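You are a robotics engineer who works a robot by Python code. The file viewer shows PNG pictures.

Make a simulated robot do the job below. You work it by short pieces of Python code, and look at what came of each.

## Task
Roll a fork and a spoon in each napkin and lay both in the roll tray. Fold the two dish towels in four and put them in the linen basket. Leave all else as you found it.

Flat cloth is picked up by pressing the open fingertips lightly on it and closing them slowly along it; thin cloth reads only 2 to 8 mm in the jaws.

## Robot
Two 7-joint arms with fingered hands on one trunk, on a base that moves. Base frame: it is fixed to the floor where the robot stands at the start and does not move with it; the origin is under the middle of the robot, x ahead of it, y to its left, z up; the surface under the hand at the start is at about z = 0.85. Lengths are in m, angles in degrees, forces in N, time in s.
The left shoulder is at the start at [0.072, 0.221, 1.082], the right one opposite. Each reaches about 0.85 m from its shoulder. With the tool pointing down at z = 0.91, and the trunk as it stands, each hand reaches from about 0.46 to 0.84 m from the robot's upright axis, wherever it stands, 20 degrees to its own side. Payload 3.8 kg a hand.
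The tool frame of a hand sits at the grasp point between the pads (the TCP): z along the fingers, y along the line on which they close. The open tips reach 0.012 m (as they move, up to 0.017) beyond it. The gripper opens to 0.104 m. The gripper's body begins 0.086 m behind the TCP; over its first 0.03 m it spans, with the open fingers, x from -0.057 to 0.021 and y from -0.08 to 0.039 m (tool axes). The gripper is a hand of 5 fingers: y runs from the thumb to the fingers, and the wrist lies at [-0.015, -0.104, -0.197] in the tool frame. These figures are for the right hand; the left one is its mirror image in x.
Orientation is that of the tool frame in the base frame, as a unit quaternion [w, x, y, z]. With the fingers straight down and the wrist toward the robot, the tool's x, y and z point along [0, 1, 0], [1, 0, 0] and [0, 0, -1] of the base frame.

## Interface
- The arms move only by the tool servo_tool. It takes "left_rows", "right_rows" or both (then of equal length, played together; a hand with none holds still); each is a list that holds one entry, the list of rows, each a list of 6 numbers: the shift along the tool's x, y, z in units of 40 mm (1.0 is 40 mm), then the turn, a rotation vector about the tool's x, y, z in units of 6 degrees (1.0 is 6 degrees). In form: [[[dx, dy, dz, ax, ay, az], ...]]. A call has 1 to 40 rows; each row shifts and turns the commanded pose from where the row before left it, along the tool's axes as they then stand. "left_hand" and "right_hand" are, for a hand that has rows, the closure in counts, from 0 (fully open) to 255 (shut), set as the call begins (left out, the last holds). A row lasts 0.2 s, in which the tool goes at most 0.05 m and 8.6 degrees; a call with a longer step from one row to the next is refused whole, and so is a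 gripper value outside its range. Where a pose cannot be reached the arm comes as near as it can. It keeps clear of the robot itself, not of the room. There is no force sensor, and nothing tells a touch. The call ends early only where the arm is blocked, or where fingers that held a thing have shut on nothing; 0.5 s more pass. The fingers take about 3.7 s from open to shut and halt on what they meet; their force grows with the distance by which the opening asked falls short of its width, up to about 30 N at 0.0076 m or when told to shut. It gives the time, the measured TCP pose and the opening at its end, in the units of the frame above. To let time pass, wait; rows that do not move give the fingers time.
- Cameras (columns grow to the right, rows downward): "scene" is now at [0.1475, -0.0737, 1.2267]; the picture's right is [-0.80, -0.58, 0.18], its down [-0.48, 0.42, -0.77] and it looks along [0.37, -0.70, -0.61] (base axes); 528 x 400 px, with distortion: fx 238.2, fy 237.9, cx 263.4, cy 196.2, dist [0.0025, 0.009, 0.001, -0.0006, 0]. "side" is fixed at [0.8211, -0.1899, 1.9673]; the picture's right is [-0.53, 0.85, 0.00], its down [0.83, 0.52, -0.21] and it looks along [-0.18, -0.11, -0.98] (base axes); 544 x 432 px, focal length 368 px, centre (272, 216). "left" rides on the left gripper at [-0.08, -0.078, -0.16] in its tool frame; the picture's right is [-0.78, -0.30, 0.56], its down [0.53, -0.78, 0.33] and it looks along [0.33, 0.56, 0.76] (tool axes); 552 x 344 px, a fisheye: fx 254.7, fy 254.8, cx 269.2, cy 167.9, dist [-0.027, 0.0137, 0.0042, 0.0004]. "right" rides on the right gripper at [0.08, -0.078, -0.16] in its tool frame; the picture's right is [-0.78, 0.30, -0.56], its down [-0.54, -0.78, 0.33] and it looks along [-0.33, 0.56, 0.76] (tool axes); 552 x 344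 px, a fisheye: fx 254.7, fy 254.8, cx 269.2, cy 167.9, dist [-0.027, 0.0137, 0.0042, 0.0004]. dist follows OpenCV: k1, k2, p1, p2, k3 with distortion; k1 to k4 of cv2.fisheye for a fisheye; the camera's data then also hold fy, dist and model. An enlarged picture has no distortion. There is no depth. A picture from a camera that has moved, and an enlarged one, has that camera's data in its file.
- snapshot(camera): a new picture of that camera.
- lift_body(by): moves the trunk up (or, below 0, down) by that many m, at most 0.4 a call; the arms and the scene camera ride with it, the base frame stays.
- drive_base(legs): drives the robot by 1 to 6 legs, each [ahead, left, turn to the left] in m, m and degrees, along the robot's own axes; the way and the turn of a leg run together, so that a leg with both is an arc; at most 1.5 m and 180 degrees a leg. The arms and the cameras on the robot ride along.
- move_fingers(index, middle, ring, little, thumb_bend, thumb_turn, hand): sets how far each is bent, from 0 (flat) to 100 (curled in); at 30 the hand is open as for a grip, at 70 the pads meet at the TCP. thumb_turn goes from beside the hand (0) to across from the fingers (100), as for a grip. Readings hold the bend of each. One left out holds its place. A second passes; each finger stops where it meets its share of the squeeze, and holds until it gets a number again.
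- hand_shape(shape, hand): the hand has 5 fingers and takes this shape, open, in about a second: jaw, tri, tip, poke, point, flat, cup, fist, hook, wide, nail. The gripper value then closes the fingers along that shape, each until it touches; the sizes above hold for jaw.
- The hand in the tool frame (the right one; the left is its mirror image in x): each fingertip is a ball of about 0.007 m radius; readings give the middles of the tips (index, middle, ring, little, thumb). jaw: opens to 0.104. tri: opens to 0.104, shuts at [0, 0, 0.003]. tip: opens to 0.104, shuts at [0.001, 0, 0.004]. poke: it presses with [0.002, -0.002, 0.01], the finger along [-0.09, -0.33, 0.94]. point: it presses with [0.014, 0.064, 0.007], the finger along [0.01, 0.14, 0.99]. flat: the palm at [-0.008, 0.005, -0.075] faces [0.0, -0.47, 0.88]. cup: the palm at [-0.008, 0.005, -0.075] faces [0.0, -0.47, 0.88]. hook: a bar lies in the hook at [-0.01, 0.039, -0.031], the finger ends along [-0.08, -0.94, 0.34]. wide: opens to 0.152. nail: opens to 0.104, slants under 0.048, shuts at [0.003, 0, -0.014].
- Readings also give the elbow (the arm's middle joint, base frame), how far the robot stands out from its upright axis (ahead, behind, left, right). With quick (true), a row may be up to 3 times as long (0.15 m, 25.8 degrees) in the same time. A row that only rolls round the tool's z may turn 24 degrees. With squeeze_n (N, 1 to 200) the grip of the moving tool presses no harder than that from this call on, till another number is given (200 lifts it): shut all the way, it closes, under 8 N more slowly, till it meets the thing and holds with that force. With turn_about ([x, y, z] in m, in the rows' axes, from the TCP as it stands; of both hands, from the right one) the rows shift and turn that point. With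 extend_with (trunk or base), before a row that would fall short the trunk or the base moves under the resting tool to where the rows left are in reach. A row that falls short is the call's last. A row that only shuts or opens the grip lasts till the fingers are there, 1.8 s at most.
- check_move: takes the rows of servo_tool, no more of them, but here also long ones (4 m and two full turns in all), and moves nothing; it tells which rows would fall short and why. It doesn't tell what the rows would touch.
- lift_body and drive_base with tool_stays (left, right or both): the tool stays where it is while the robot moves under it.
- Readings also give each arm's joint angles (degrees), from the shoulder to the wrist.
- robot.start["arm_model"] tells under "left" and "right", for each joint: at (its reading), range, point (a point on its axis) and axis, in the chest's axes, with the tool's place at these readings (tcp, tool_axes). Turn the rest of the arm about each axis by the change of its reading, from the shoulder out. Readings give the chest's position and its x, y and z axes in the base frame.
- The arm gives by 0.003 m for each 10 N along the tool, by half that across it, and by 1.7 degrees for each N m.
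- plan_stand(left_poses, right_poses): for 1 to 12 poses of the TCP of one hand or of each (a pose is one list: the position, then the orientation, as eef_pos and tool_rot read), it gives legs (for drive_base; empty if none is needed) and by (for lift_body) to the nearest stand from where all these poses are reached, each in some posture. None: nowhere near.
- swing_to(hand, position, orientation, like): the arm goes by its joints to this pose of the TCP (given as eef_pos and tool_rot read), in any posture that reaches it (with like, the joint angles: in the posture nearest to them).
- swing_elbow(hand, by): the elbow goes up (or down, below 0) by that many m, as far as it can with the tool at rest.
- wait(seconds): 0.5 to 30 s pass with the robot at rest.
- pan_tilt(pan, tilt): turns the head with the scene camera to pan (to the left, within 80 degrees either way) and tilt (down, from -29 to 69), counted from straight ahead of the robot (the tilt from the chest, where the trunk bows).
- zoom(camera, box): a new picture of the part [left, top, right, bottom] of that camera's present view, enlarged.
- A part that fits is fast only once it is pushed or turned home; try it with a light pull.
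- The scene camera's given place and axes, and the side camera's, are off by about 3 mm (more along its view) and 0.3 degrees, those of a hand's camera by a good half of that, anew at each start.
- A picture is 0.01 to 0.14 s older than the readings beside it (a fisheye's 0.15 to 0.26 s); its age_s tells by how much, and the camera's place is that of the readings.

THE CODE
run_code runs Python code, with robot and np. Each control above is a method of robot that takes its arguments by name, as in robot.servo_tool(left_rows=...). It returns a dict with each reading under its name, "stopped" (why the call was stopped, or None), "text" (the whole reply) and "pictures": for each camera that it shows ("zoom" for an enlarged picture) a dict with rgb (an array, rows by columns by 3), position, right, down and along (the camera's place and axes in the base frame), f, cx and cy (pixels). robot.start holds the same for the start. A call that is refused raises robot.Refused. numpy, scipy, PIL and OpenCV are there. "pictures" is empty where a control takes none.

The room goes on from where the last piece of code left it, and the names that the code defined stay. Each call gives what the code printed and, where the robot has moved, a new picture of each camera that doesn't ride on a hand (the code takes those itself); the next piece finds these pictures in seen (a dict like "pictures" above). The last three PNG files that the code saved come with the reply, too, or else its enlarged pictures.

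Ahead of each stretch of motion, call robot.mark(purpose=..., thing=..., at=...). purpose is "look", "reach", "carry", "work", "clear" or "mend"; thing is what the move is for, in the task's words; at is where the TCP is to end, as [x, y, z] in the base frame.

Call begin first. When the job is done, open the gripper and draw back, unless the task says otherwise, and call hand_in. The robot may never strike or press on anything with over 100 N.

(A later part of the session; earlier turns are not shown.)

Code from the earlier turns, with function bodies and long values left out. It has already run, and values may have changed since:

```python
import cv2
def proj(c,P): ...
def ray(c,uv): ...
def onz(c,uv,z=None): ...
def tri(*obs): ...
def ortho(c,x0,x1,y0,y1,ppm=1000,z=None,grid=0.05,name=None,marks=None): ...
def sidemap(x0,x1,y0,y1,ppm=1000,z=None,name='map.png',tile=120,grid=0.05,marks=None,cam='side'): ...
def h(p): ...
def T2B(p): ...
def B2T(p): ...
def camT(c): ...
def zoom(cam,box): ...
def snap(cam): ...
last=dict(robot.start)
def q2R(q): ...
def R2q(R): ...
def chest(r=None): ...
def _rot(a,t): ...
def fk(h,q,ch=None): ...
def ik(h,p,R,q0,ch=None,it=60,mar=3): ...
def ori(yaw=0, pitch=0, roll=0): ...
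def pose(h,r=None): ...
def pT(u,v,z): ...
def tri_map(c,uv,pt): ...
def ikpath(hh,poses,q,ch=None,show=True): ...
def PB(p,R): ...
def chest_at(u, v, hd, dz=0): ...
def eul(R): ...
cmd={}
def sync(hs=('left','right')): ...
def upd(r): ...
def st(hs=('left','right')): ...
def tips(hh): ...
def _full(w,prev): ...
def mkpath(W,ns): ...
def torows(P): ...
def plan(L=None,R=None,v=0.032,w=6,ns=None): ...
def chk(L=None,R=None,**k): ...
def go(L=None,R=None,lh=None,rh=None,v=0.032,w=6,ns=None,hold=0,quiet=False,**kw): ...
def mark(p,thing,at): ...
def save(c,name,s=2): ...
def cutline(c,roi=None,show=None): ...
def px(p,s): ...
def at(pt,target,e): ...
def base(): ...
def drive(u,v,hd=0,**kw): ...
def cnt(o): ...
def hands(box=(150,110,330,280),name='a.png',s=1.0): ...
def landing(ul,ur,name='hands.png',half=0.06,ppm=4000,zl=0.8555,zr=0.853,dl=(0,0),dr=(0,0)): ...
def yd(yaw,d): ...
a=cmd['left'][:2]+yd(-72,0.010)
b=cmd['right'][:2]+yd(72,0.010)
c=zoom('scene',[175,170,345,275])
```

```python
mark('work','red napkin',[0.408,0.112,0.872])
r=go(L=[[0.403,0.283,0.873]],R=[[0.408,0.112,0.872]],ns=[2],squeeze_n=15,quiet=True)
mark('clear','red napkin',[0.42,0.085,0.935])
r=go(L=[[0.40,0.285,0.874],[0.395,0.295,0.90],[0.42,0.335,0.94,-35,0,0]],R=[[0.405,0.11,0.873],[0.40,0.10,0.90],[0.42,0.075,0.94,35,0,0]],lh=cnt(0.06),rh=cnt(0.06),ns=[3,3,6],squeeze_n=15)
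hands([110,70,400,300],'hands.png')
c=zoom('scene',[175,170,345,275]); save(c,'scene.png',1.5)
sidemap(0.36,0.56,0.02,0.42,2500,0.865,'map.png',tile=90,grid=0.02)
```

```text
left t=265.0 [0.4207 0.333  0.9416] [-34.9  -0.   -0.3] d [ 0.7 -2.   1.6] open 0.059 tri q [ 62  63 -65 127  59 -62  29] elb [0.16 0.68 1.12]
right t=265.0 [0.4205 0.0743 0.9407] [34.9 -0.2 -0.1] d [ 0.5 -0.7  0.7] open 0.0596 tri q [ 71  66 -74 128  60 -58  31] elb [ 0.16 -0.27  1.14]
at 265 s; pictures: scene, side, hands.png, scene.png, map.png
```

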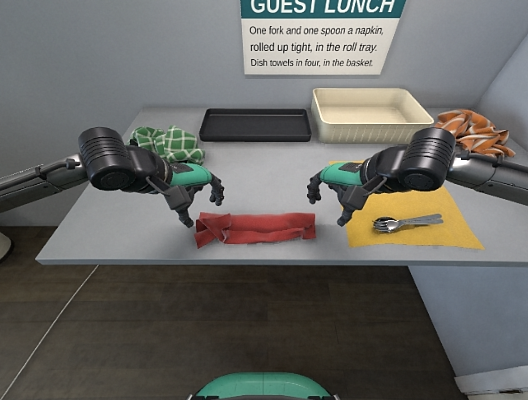

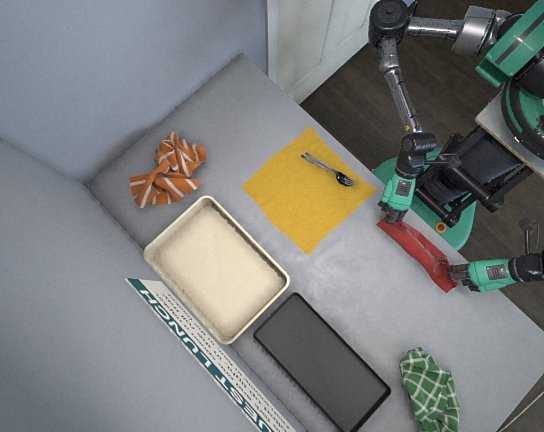

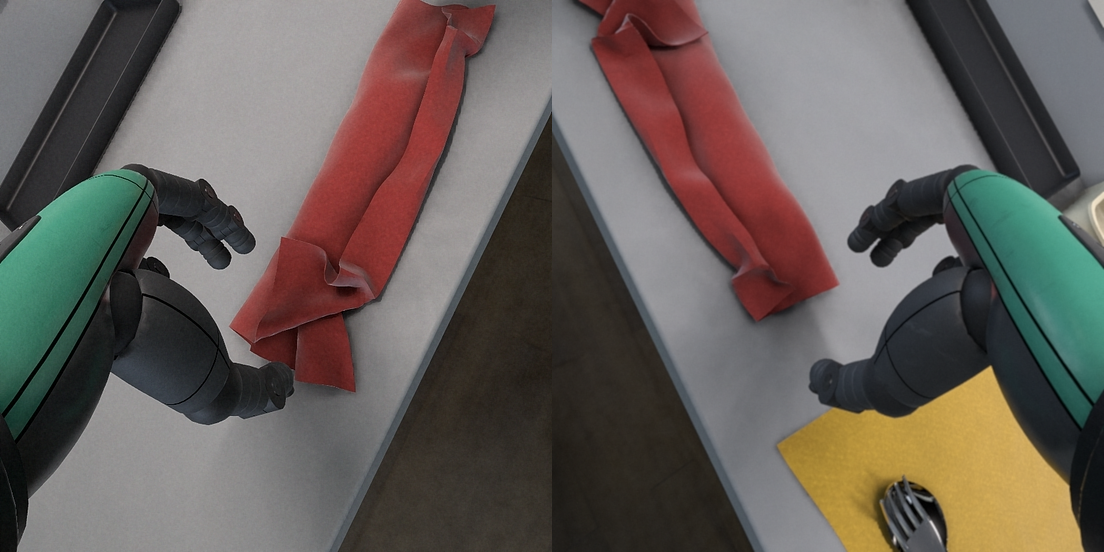

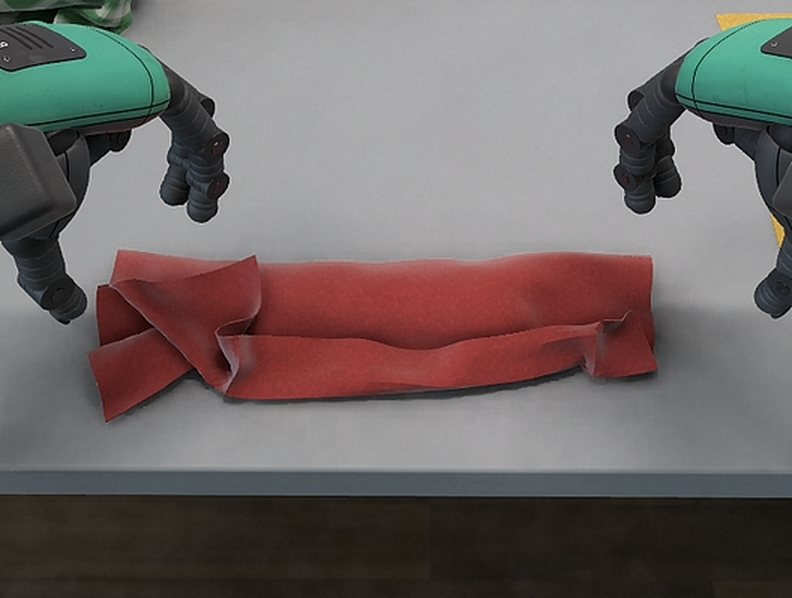

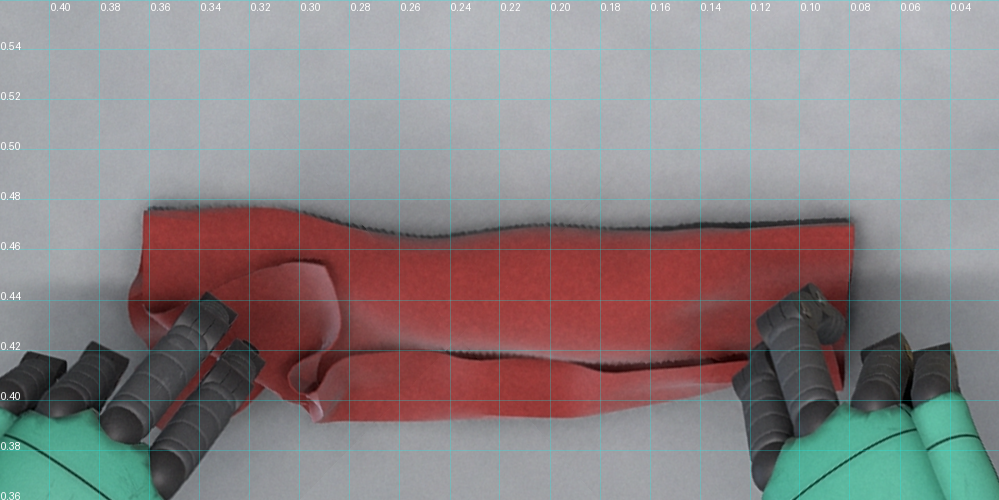

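```python
st()
for ub in (0.12,0.15):
    ch=chest_at(ub,0.235,0,0)
    print('ub',ub,ch[0].round(3))
    ikpath('left',[([0.60,0.315,0.94],ori(-15,0,0)),([0.945,0.315,0.93],ori(-15,-22,0)),([0.91,0.315,0.875],ori(-15,-22,0))],np.array(last['left_joint angles']),ch)
    ikpath('right',[([0.60,0.125,0.94],ori(15,0,0)),([0.945,0.125,0.93],ori(15,-22,0)),([0.91,0.125,0.875],ori(15,-22,0))],np.array(last['right_joint angles']),ch)
sidemap(0.76,1.05,0.0,0.48,2000,0.858,'map.png',tile=90,grid=0.02)
c=zoom('scene',[185,90,335,160]); save(c,'scene.png',1.5)
```

```text
left t=265.0 [0.4207 0.333  0.9416] [-34.9  -0.   -0.3] d [ 0.7 -2.   1.6] open 0.059 tri q [ 62  63 -65 127  59 -62  29] elb [0.16 0.68 1.12]
right t=265.0 [0.4205 0.0743 0.9407] [34.9 -0.2 -0.1] d [ 0.5 -0.7  0.7] open 0.0596 tri q [ 71  66 -74 128  60 -58  31] elb [ 0.16 -0.27  1.14]
ub 0.12 [0.118 0.233 1.197]
[0.6   0.315 0.94 ] err 0.0000 worst 0.0000 [ 65.  46. -67. 120.  42. -77.  53.] elbow [0.35 0.65 1.09]
[0.945 0.315 0.93 ] err 0.0242 worst 0.0242 [ 83.  -5. -85.   5.  94. -19. -13.] elbow [0.44 0.4  1.13]
[0.91  0.315 0.875] err 0.0001 worst 0.0166 [ 79.  -2. -91.  11.  94. -15.  -7.] elbow [0.44 0.42 1.11]
[0.6   0.125 0.94 ] err 0.0000 worst 0.0000 [ 72.  53. -75. 121.  47. -71.  55.] elbow [ 0.34 -0.2   1.12]
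[0.945 0.125 0.93 ] err 0.0157 worst 0.0157 [ 83.  -1. -71.   8.  83. -21. -16.] elbow [0.44 0.05 1.14]
[0.91  0.125 0.875] err 0.0001 worst 0.0125 [ 76.   8. -78.  24.  69. -18.   5.] elbow [0.44 0.   1.1 ]
ub 0.15 [0.148 0.233 1.197]
[0.6   0.315 0.94 ] err 0.0000 worst 0.0000 [ 64.  49. -68. 126.  41. -79.  57.] elbow [0.37 0.66 1.09]
[0.945 0.315 0.93 ] err 0.0001 worst 0.0001 [ 78.   7. -66.  30.  53. -26.  12.] elbow [0.47 0.46 1.12]
[0.91  0.315 0.875] err 0.0000 worst 0.0002 [ 69.  15. -68.  46.  36. -26.  30.] elbow [0.45 0.5  1.08]
[0.6   0.125 0.94 ] err 0.0000 worst 0.0000 [ 71.  56. -75. 128.  45. -73.  58.] elbow [ 0.36 -0.21  1.12]
[0.945 0.125 0.93 ] err 0.0002 worst 0.0002 [ 79.  13. -74.  34.  59. -25.  13.] elbow [ 0.47 -0.02  1.12]
[0.91  0.125 0.875] err 0.0001 worst 0.0001 [ 72.  20. -75.  48.  41. -24.  32.] elbow [ 0.45 -0.06  1.09]
at 265 s; pictures: map.png, scene.png
```

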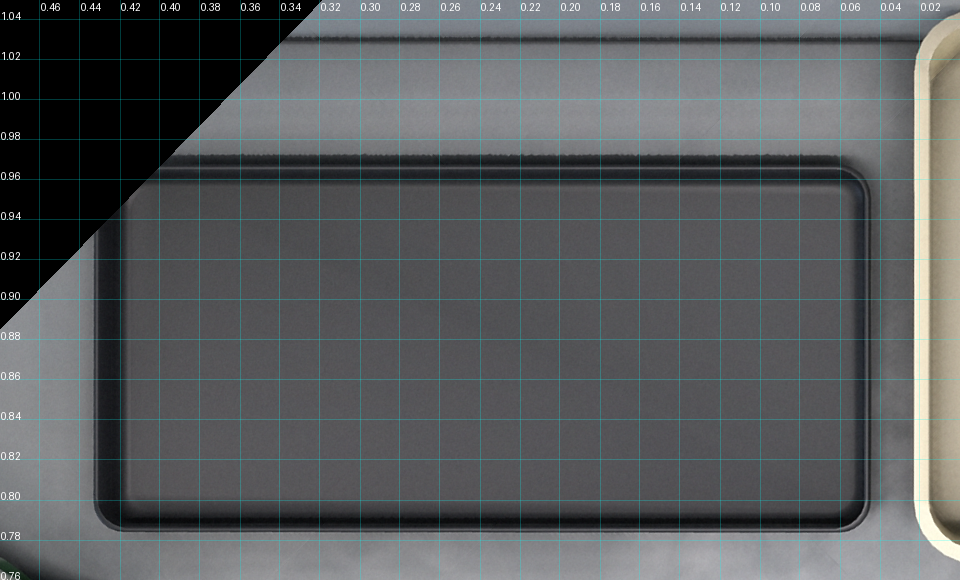

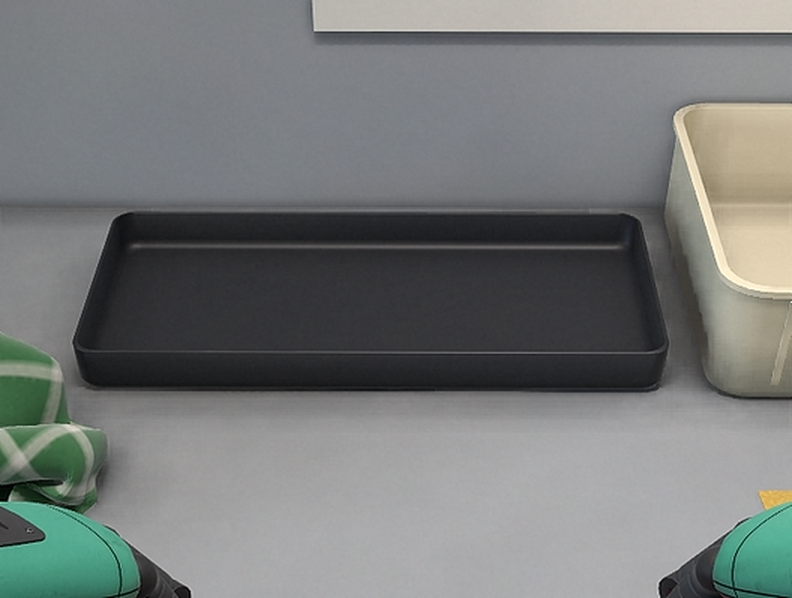

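```python
c=zoom('scene',[185,90,335,160])
def ray(c,uv):
    a=onz(c,uv,0.85);b=onz(c,uv,0.95);return a,b
a,b=ray(c,px((370,351),1.5));t=(0.7865-a[0])/(b[0]-a[0]);print('rim z',a[2]+t*(b[2]-a[2]))
GL=[0.443,0.315,0.866,-15,-1,0];GR=[0.438,0.112,0.863,15,-1,0]
mark('reach','red napkin',GR)
r=go(L=[[0.44,0.318,0.905,-18,-1,0],GL],R=[[0.436,0.106,0.903,18,-1,0],GR],lh=cnt(0.074),rh=cnt(0.074),ns=[4,4],squeeze_n=30)
hands([110,70,400,300],'hands.png')
c=zoom('scene',[175,170,345,275]); save(c,'scene.png',1.5)
```

```text
Traceback (most recent call last):
  File "code2", line 32, in onz
    d=ray(c,uv);t=(z-c['position'][2])/d[2]
  File "code112", line 3, in ray
    a=onz(c,uv,0.85);b=onz(c,uv,0.95);return a,b
  File "code2", line 32, in onz
    d=ray(c,uv);t=(z-c['position'][2])/d[2]
  File "code112", line 3, in ray
    a=onz(c,uv,0.85);b=onz(c,uv,0.95);return a,b
RecursionError: maximum recursion depth exceeded
at 265 s; pictures: 605_zoom.png
```

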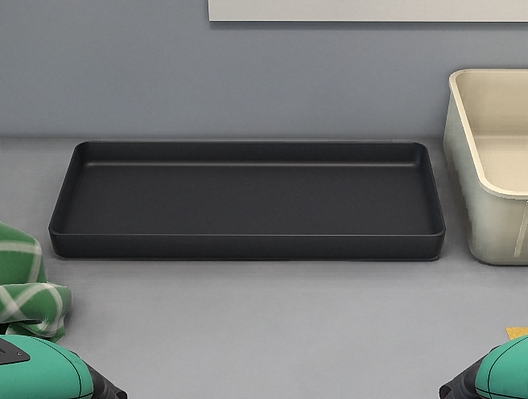

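```python
import linecache
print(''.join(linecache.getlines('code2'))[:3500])
```

```text
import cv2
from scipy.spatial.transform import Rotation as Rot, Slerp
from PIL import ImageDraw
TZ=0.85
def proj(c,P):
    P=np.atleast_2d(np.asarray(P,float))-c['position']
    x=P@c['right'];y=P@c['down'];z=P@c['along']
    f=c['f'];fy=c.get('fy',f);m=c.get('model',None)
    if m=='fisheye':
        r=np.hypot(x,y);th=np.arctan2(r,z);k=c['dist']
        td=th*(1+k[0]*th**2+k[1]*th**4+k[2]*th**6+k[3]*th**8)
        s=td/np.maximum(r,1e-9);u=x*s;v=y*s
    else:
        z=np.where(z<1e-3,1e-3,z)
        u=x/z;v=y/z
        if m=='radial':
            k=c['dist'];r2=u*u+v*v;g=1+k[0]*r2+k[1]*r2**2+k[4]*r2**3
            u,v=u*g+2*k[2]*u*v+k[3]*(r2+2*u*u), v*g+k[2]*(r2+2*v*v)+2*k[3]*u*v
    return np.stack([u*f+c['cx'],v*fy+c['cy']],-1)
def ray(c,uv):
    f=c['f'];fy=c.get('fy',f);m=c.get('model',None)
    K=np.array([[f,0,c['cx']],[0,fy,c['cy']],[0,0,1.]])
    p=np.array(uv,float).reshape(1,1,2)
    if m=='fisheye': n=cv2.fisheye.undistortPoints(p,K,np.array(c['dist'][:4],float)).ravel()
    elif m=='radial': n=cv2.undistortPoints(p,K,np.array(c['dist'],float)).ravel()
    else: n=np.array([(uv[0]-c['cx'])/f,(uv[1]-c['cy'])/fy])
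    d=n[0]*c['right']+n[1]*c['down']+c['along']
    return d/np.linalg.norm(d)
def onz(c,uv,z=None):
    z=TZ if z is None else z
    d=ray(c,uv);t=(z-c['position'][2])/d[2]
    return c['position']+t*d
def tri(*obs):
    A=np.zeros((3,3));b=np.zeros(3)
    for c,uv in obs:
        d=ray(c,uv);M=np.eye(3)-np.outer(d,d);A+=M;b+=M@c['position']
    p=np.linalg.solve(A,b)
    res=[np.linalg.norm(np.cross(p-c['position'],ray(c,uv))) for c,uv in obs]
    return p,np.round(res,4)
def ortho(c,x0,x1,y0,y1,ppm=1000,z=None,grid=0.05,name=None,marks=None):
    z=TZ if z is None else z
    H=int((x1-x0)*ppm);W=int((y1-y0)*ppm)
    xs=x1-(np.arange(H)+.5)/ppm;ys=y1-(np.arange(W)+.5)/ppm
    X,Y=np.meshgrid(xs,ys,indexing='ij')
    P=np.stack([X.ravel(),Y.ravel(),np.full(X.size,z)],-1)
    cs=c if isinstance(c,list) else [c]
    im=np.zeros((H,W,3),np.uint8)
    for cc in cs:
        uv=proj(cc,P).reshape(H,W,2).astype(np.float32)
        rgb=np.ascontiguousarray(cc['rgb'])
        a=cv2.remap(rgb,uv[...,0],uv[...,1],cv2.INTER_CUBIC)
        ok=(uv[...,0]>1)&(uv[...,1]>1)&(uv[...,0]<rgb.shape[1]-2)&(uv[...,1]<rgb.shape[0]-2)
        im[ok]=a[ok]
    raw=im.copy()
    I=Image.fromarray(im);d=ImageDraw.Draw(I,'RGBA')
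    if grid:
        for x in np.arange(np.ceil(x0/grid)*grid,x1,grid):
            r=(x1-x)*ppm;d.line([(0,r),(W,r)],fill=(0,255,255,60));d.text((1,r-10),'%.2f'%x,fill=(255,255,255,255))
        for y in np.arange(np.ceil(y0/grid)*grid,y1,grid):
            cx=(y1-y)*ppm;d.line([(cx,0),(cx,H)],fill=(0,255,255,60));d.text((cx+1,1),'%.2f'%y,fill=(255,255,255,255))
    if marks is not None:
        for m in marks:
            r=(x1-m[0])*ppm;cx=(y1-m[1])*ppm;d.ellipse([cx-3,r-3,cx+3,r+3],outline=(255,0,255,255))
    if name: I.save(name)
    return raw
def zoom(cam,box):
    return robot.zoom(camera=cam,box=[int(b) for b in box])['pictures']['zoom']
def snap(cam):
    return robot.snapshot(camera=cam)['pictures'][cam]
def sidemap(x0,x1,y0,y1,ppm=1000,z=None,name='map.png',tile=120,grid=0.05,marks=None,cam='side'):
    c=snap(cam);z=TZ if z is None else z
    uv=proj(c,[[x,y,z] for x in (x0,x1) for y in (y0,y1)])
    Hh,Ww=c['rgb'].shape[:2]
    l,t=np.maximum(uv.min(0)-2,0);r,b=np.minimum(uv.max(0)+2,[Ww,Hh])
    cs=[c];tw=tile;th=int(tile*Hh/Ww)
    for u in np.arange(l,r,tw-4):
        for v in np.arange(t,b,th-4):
at 265 s; pictures: none, as the robot has not moved
```

```python
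exec(''.join(linecache.getlines('code2')[19:28]))
c=zoom('scene',[185,90,335,160])
a=onz(c,px((370,351),1.5),0.85);b=onz(c,px((370,351),1.5),0.95);t=(0.7865-a[0])/(b[0]-a[0]);print('rim z',a[2]+t*(b[2]-a[2]))
GL=[0.443,0.315,0.866,-15,-1,0];GR=[0.438,0.112,0.863,15,-1,0]
mark('reach','red napkin',GR)
r=go(L=[[0.44,0.318,0.905,-18,-1,0],GL],R=[[0.436,0.106,0.903,18,-1,0],GR],lh=cnt(0.074),rh=cnt(0.074),ns=[4,4],squeeze_n=30)
hands([110,70,400,300],'hands.png')
c=zoom('scene',[175,170,345,275]); save(c,'scene.png',1.5)
```

```text
Traceback (most recent call last):
  File "code114", line 1, in <module>
    exec(''.join(linecache.getlines('code2')[19:28]))
    ~~~~^^^^^^^^^^^^^^^^^^^^^^^^^^^^^^^^^^^^^^^^^^^^^
  File "<string>", line 1
    return np.stack([u*f+c['cx'],v*fy+c['cy']],-1)
IndentationError: unexpected indent
at 265 s; pictures: none, as the robot has not moved
```

```python
def ray(c,uv):
    f=c['f'];fy=c.get('fy',f);m=c.get('model',None)
    K=np.array([[f,0,c['cx']],[0,fy,c['cy']],[0,0,1.]])
    p=np.array(uv,float).reshape(1,1,2)
    if m=='fisheye': n=cv2.fisheye.undistortPoints(p,K,np.array(c['dist'][:4],float)).ravel()
    elif m=='radial': n=cv2.undistortPoints(p,K,np.array(c['dist'],float)).ravel()
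    else: n=np.array([(uv[0]-c['cx'])/f,(uv[1]-c['cy'])/fy])
    d=n[0]*c['right']+n[1]*c['down']+c['along']
    return d/np.linalg.norm(d)
c=zoom('scene',[185,90,335,160])
a=onz(c,px((370,351),1.5),0.85);b=onz(c,px((370,351),1.5),0.95);t=(0.7865-a[0])/(b[0]-a[0]);print('rim z',a[2]+t*(b[2]-a[2]))
GL=[0.443,0.315,0.866,-15,-1,0];GR=[0.438,0.112,0.863,15,-1,0]
mark('reach','red napkin',GR)
r=go(L=[[0.44,0.318,0.905,-18,-1,0],GL],R=[[0.436,0.106,0.903,18,-1,0],GR],lh=cnt(0.074),rh=cnt(0.074),ns=[4,4],squeeze_n=30)
hands([110,70,400,300],'hands.png')
c=zoom('scene',[175,170,345,275]); save(c,'scene.png',1.5)
```

```text
rim z 0.8853940642030553
left t=267.1 [0.4434 0.3132 0.8673] [-15.1  -1.2   0.1] d [ 0.4 -1.8  1.3] open 0.0714 tri q [ 54  52 -70 122  32 -68  56] elb [0.18 0.64 1.07]
right t=267.1 [0.4382 0.1119 0.8636] [15. -1. -0.] d [ 0.2 -0.1  0.6] open 0.0725 tri q [ 63  52 -80 122  32 -66  62] elb [ 0.2  -0.23  1.09]
at 267 s; pictures: scene, side, hands.png, scene.png
```

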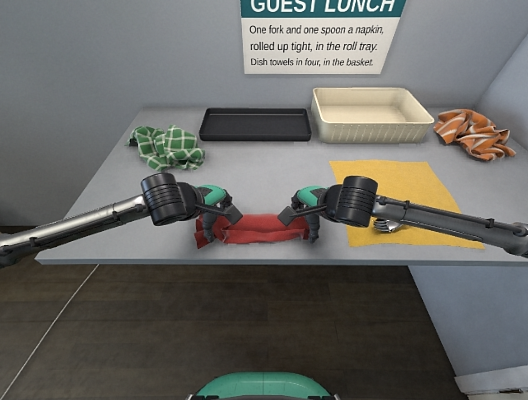

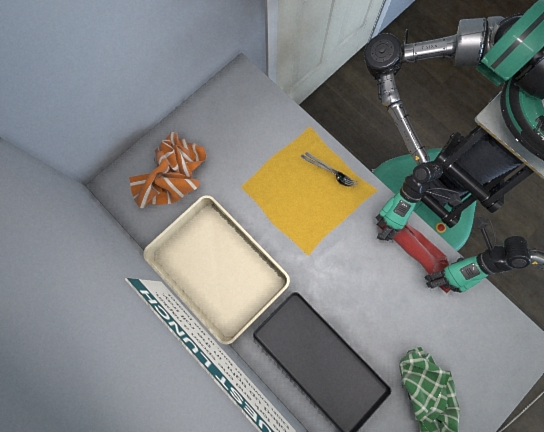

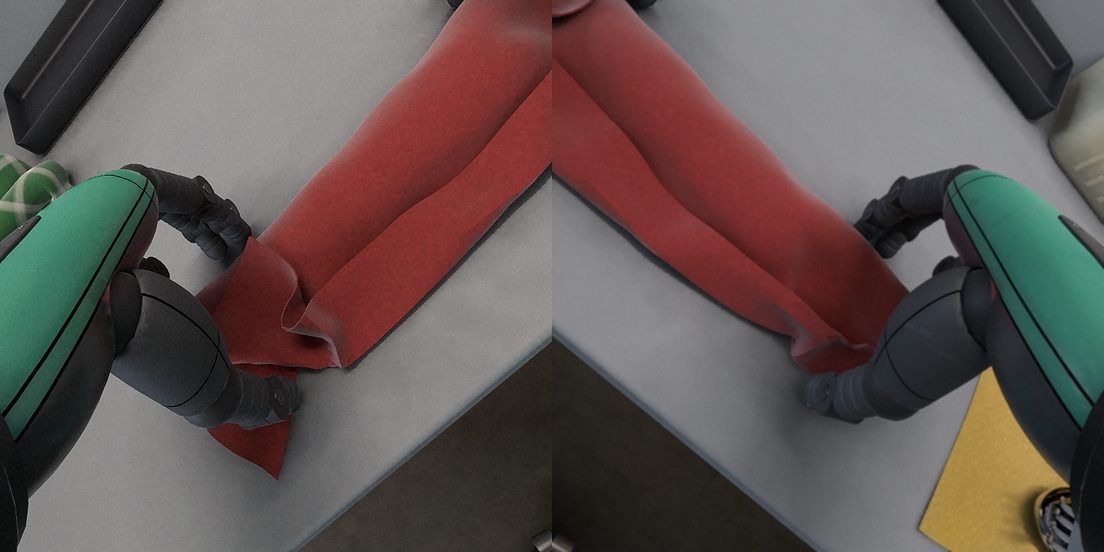

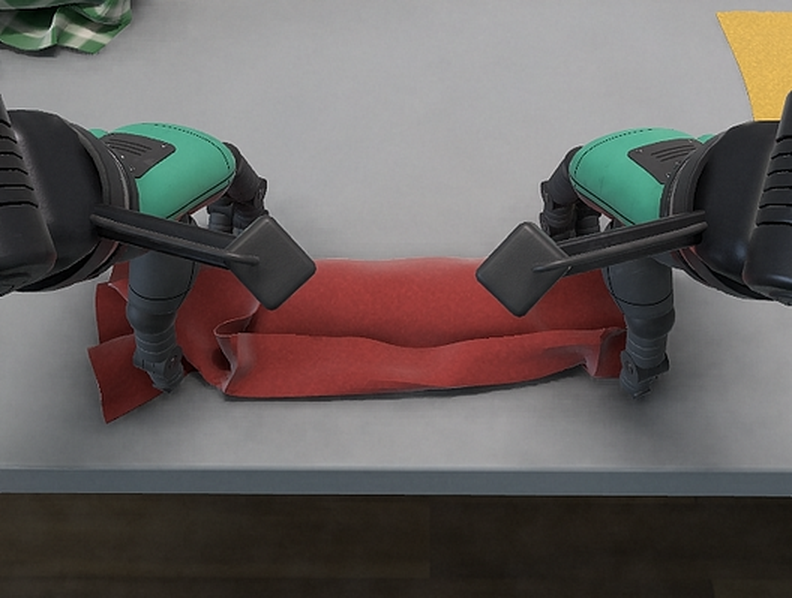

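```python
r=go(L=[[0.444,0.315,0.8655],[]],R=[[0.44,0.117,0.8625],[]],lh=255,rh=255,squeeze_n=12,ns=[6,9])
mark('carry','red napkin',[0.92,0.135,0.875])
r=go(L=[[0.446,0.315,0.885],[0.46,0.315,0.92]],R=[[0.442,0.117,0.882],[0.456,0.117,0.917]],lh=255,rh=255,squeeze_n=16,ns=[3,3])
hands([110,70,400,300],'hands.png')
c=zoom('scene',[175,160,345,275]); save(c,'scene.png',1.5)
sidemap(0.36,0.56,0.02,0.42,2500,0.91,'map.png',tile=90,grid=0.02)
```

```text
left t=274.1 [0.4443 0.3128 0.867 ] [-15.2  -1.2   0.2] d [ 0.3 -2.2  1.5] open 0.0 tri q [ 55  52 -70 122  32 -68  55] elb [0.18 0.64 1.07]
right t=274.1 [0.4401 0.1171 0.865 ] [15.  -1.1  0.1] d [0.1 0.1 2.5] open 0.0 tri q [ 64  51 -80 121  32 -67  62] elb [ 0.2  -0.22  1.09]
left t=275.9 [0.4595 0.3126 0.9197] [-15.6  -1.    0.3] d [-0.5 -2.4 -0.3] open 0.0 tri q [ 61  52 -67 122  40 -72  52] elb [0.19 0.64 1.09]
right t=275.9 [0.4554 0.1169 0.9168] [15.  -1.   0.1] d [-0.6 -0.1 -0.2] open 0.0 tri q [ 70  50 -77 122  41 -71  59] elb [ 0.21 -0.22  1.11]
at 279 s; pictures: scene, side, hands.png, scene.png, map.png
```

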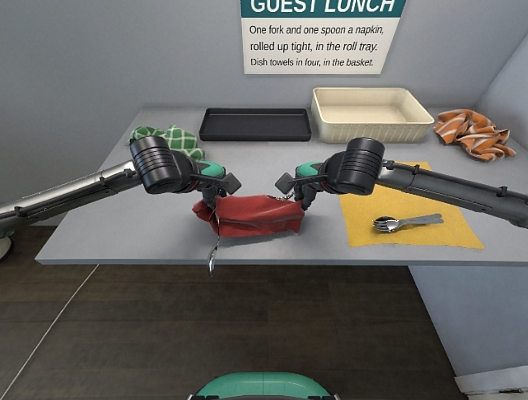

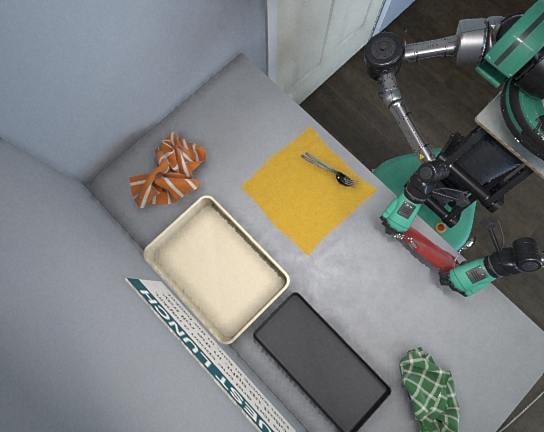

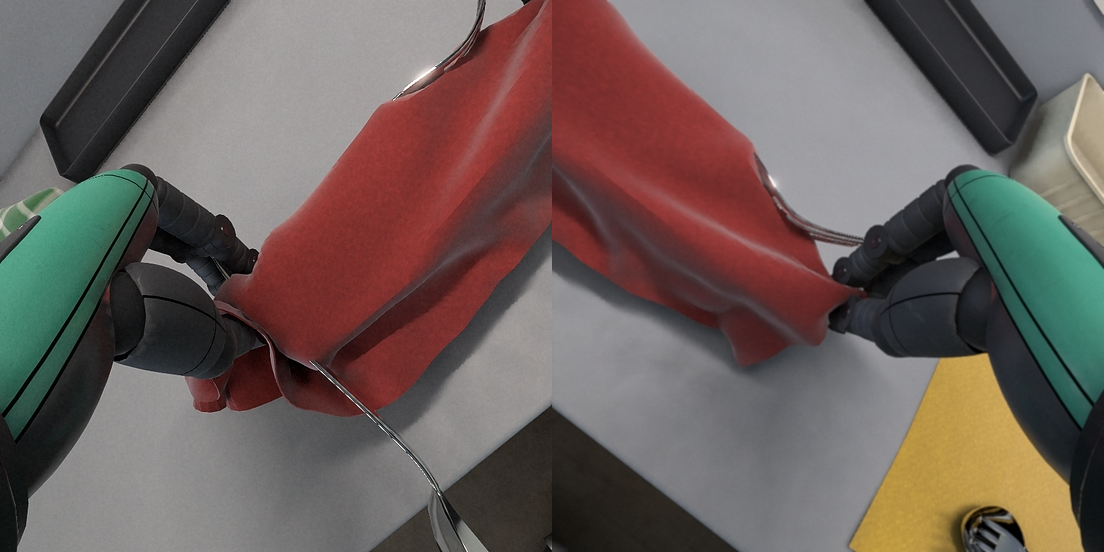

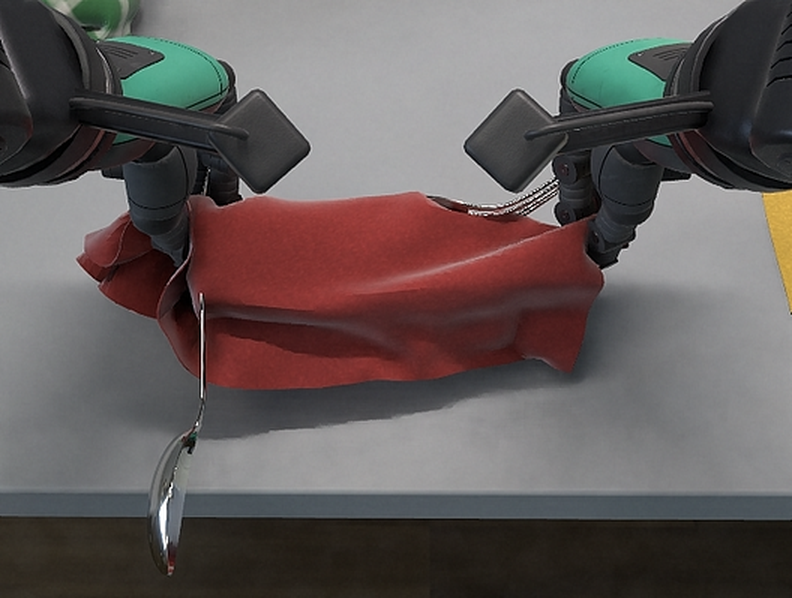

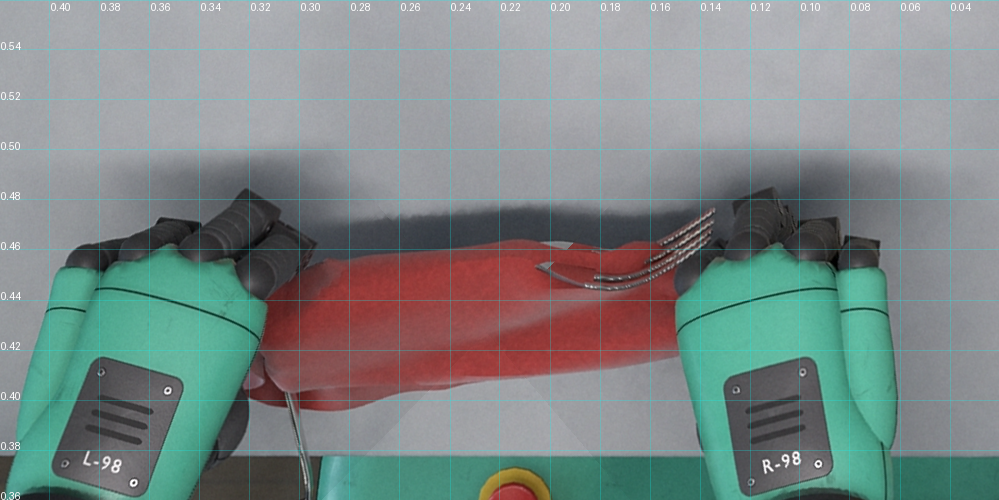

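```python
cl=snap('left'); save(cl,'l.png',2)
c=zoom('left',[205,140,325,240]); save(c,'a.png',1.6)
cs=zoom('scene',[175,160,345,275])
cd=snap('side');uv=proj(cd,[[0.37,0.30,0.91]])[0];cz=zoom('side',[uv[0]-45,uv[1]-35,uv[0]+45,uv[1]+35]);save(cz,'b.png',1.5)
print(tips('left').round(4))
```

```text
[[0.4625 0.3021 0.9158]
 [0.4634 0.3181 0.9145]
 [0.4599 0.3379 0.9846]
 [0.4626 0.3493 0.9913]
 [0.4494 0.3129 0.9157]]
at 281 s; pictures: l.png, a.png, b.png
```

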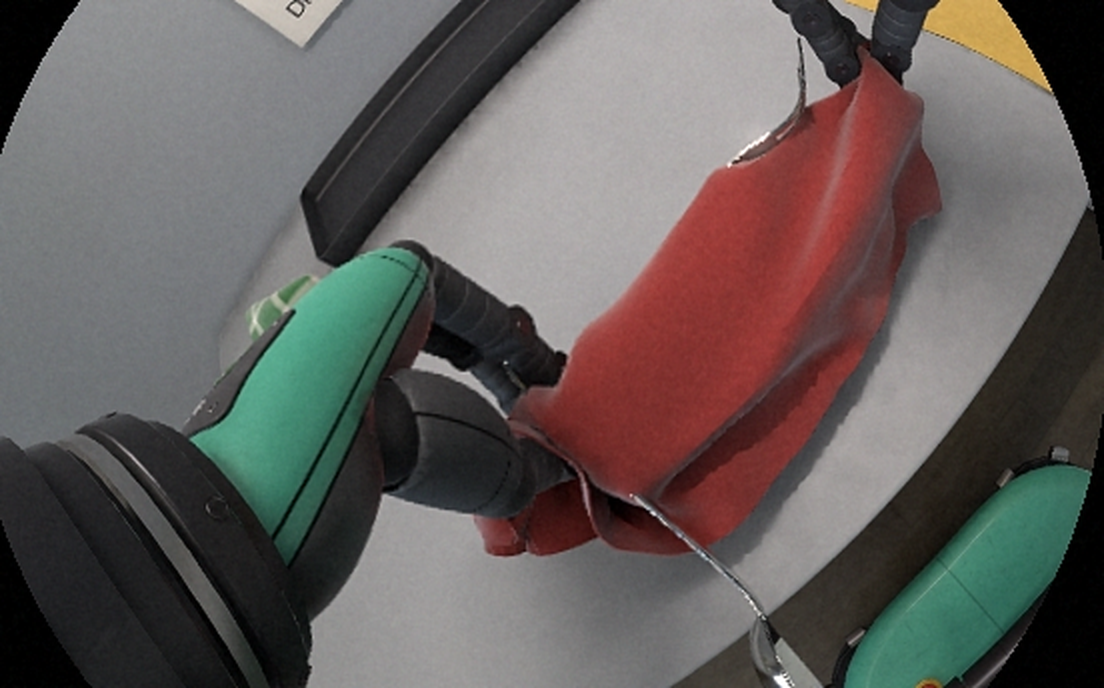

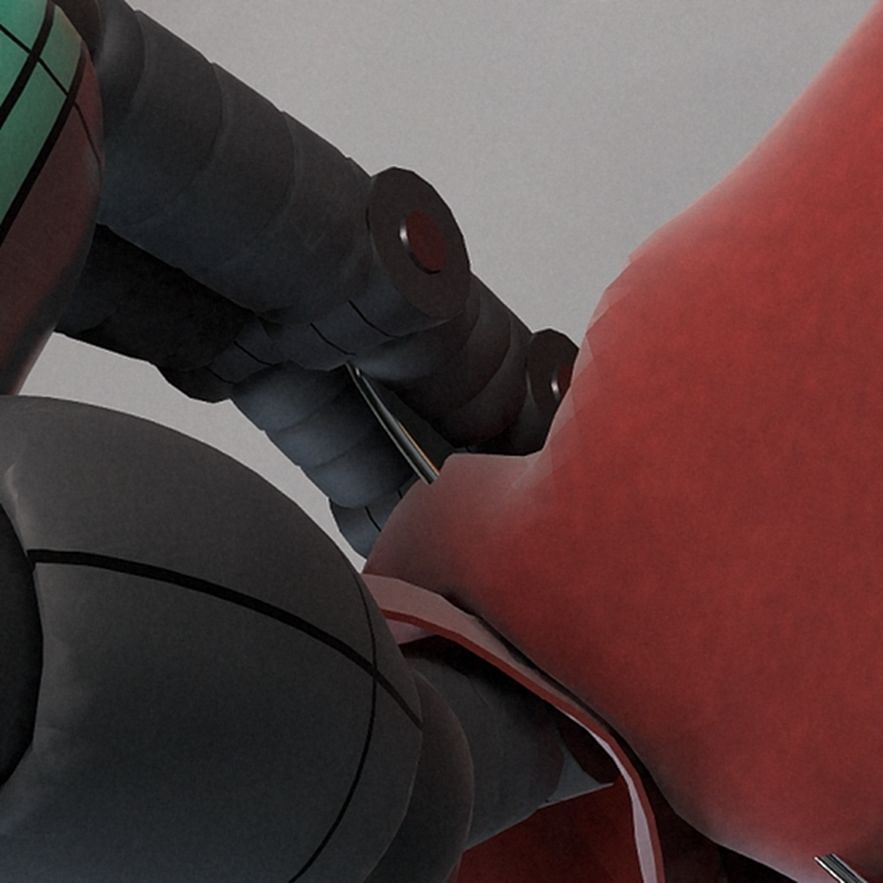

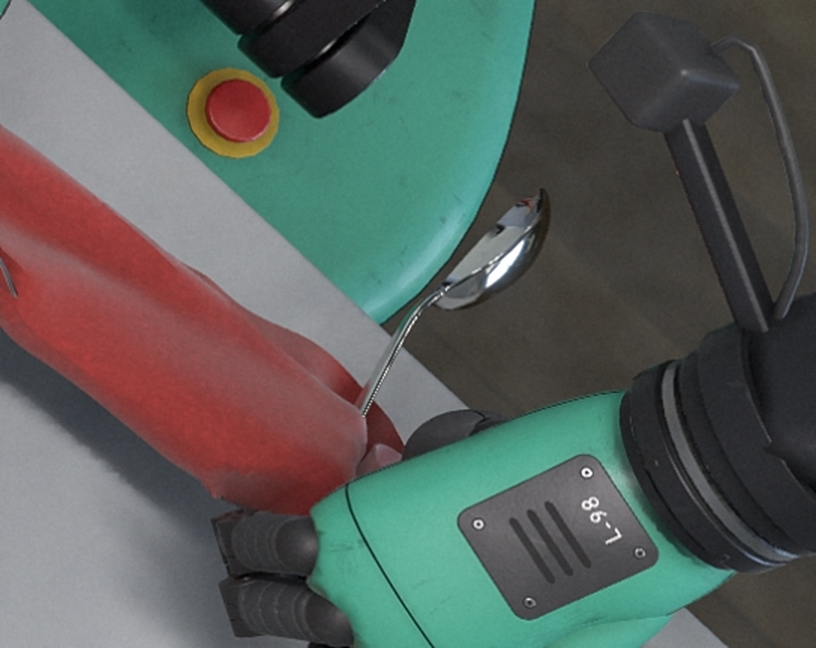

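```python
p,res=tri((cs,px((168,574),1.5)),(cz,px((542,190),1.5)));print('spoon tip',p.round(3),res)
dz=max(0.0,0.89-p[2])
mark('mend','spoon',[0.63,0.315,0.92+dz])
r=go(L=[[0.475,0.315,0.92+dz],[0.63,0.315,0.92+dz]],R=[[0.471,0.117,0.917+dz],[0.626,0.117,0.917+dz]],ns=[3,9],squeeze_n=16)
c=zoom('scene',[175,120,345,245]); save(c,'scene.png',1.5)
sidemap(0.40,0.72,0.02,0.42,2500,0.91,'map.png',tile=90,grid=0.02)
```

```text
spoon tip [0.298 0.304 0.894] [0.0001 0.0001]
left t=283.6 [0.6301 0.312  0.9195] [-15.7  -1.    0.3] d [ 0.1 -3.  -0.5] open 0.0 tri q [ 71  30 -66  78  49 -62  30] elb [0.27 0.55 1.09]
right t=283.6 [0.6256 0.1183 0.9175] [15.2 -1.   0.3] d [-0.4  1.3  0.5] open 0.0 tri q [ 76  31 -75  78  52 -59  36] elb [ 0.27 -0.14  1.11]
at 286 s; pictures: scene, side, scene.png, map.png
```

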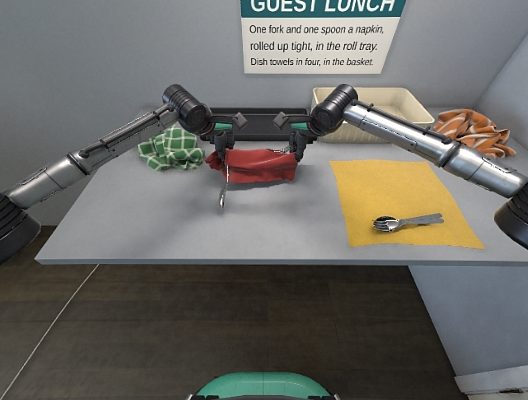

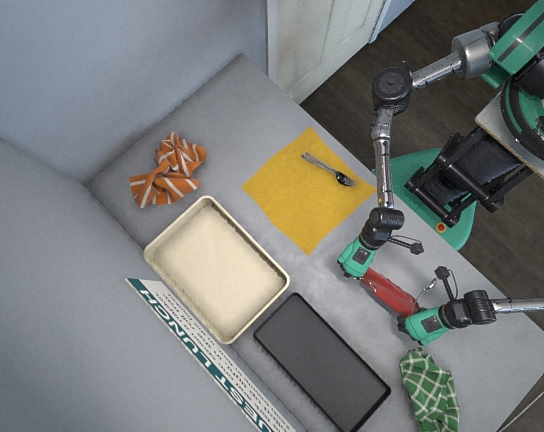

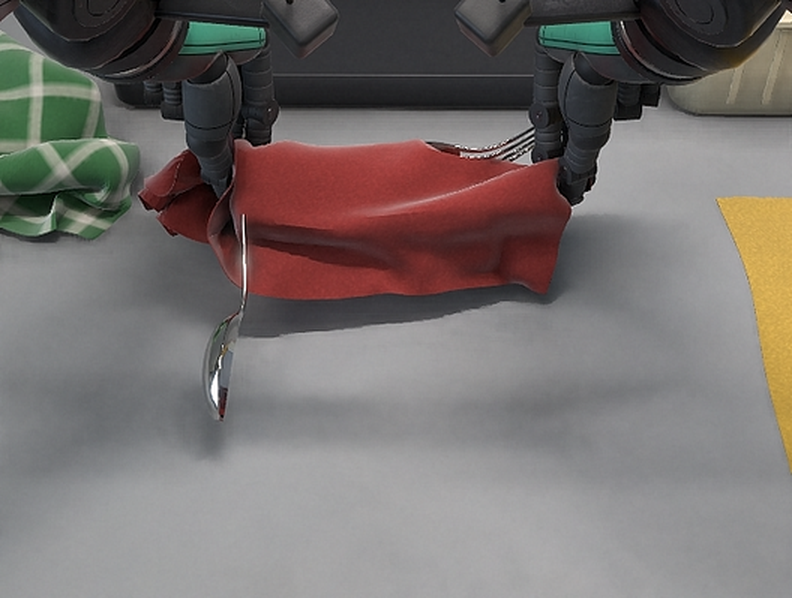

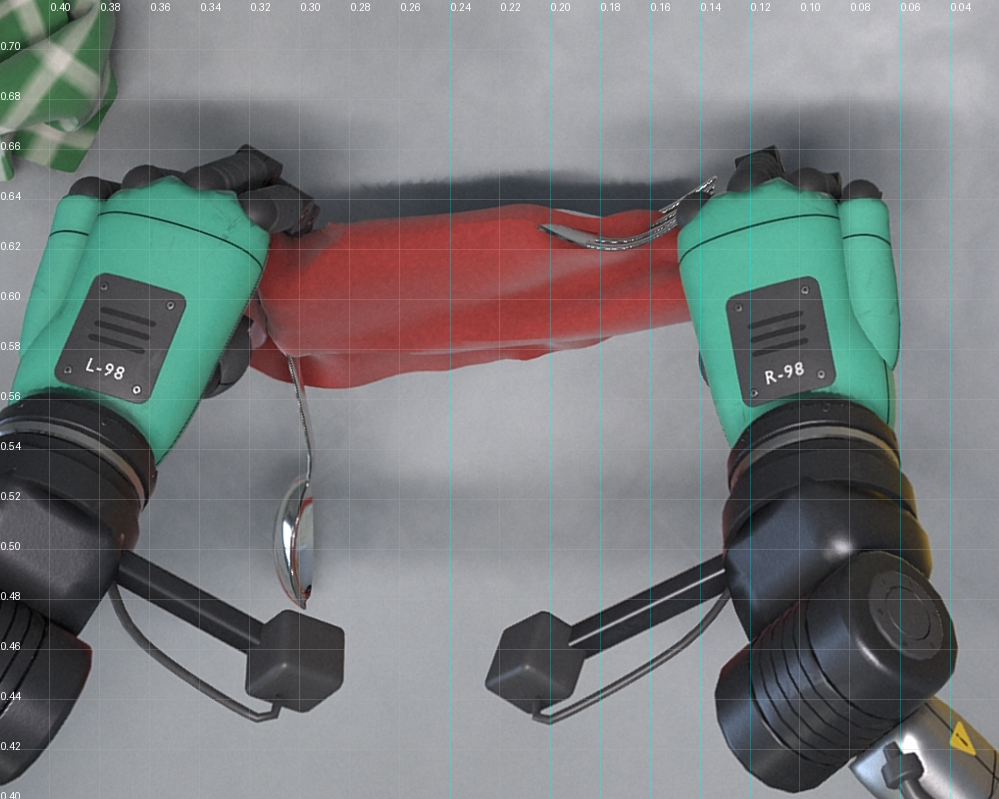

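```python
mark('mend','spoon',[0.56,0.44,0.873])
r=go(L=[[0.585,0.39,0.915,-15,3,0],[0.562,0.44,0.895,-15,6,0],[0.56,0.44,0.874,-15,9,0]],R=[[0.581,0.194,0.912],[0.558,0.246,0.892],[0.556,0.248,0.87]],ns=[5,4,3],squeeze_n=16)
r=go(L=[[]],lh=cnt(0.035),ns=[6],squeeze_n=16)
c=zoom('scene',[120,150,300,285]); save(c,'scene.png',1.5)
c=snap('left'); save(c,'l.png',2)
```

```text
left t=289.7 [0.56   0.4377 0.8751] [-15.    9.    0.2] d [ 0.  -2.3  1.1] open 0.0 tri q [ 64  49 -64  88  60 -64  21] elb [0.21 0.63 1.1 ]
right t=289.7 [0.5565 0.2477 0.8701] [15.  -0.9  0.1] d [ 0.5 -0.3  0.1] open 0.0 tri q [ 71  18 -80  83  37 -65  55] elb [ 0.29 -0.08  1.08]
left t=291.8 [0.5604 0.4378 0.8754] [-14.7   8.9   0.1] d [ 0.4 -2.2  1.4] open 0.0357 tri q [ 64  49 -64  88  60 -64  22] elb [0.21 0.63 1.1 ]
at 293 s; pictures: scene, side, scene.png, l.png
```

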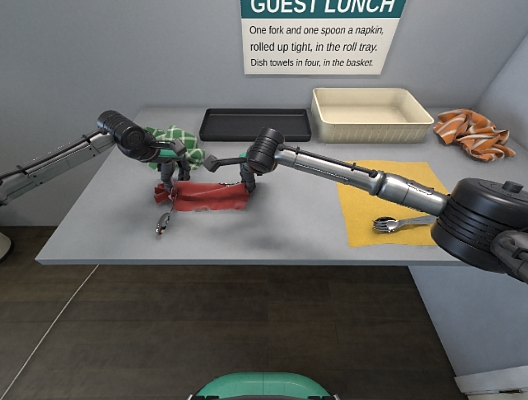

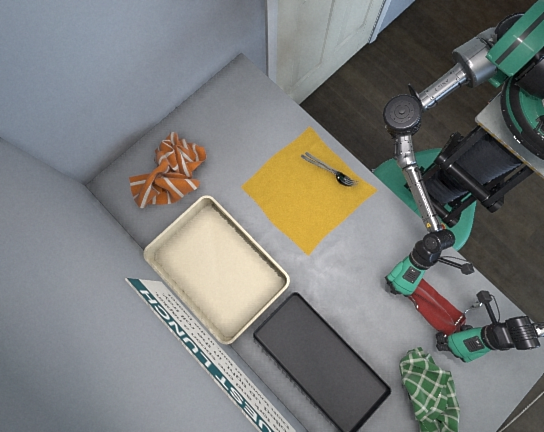

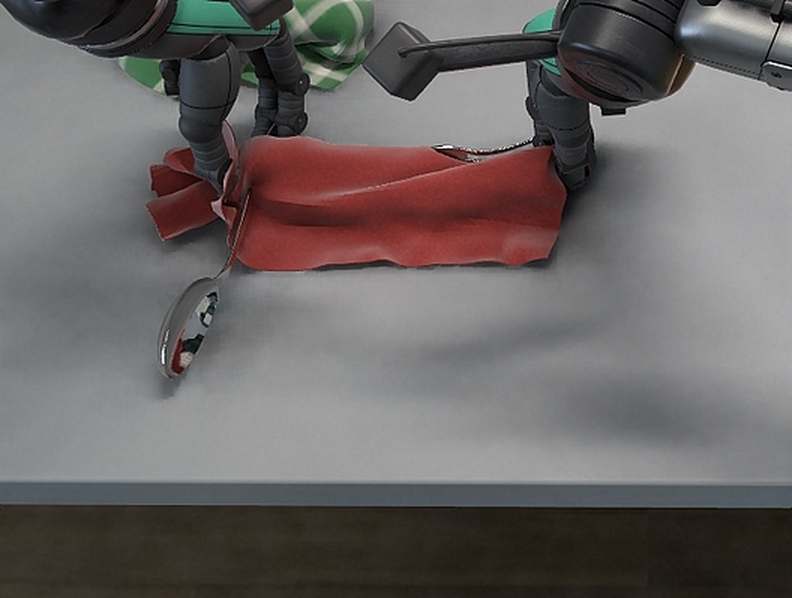

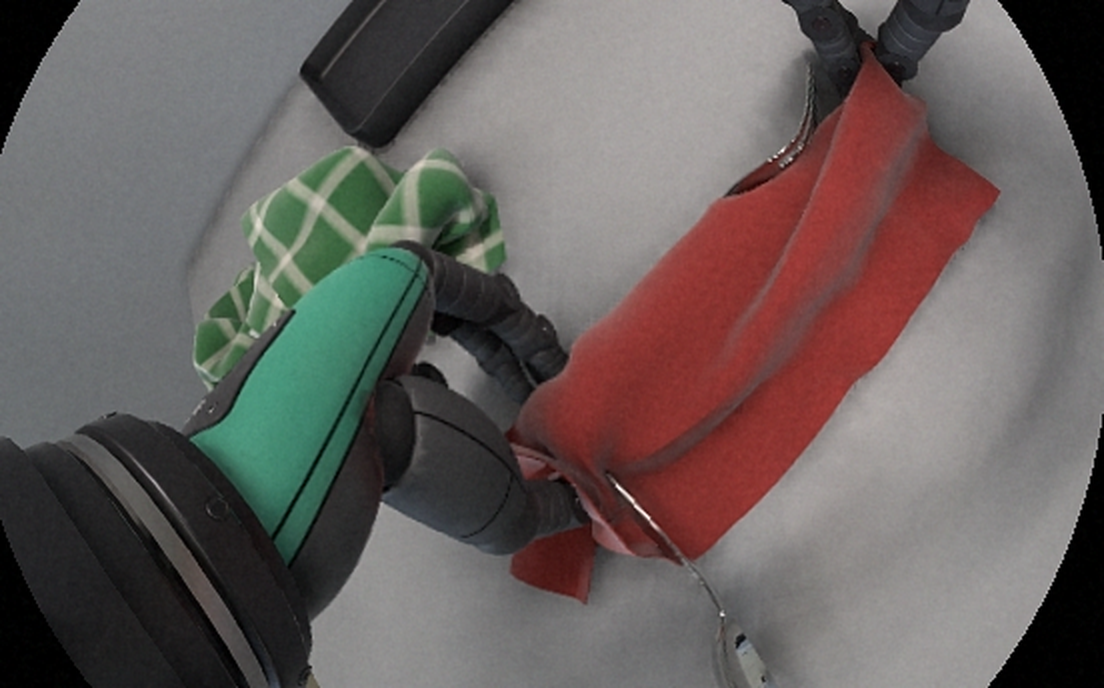

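```python
print(last['left_bend'])
r=upd(robot.move_fingers(middle=25,hand='left'));st(('left',))
c=zoom('scene',[120,150,300,285]); save(c,'scene.png',1.5)
c=zoom('left',[190,120,400,340]); save(c,'l.png',1.5)
```

```text
[57.0, 56.0, 95.0, 96.0, 56.0, 100.0]
left t=294.2 [0.5601 0.4377 0.8764] [-14.7   8.7   0.2] d [ 0.1 -2.3  2.4] open 0.0361 fingers q [ 64  49 -64  88  60 -64  22] elb [0.21 0.63 1.1 ]
at 294 s; pictures: scene, side, scene.png, l.png
```

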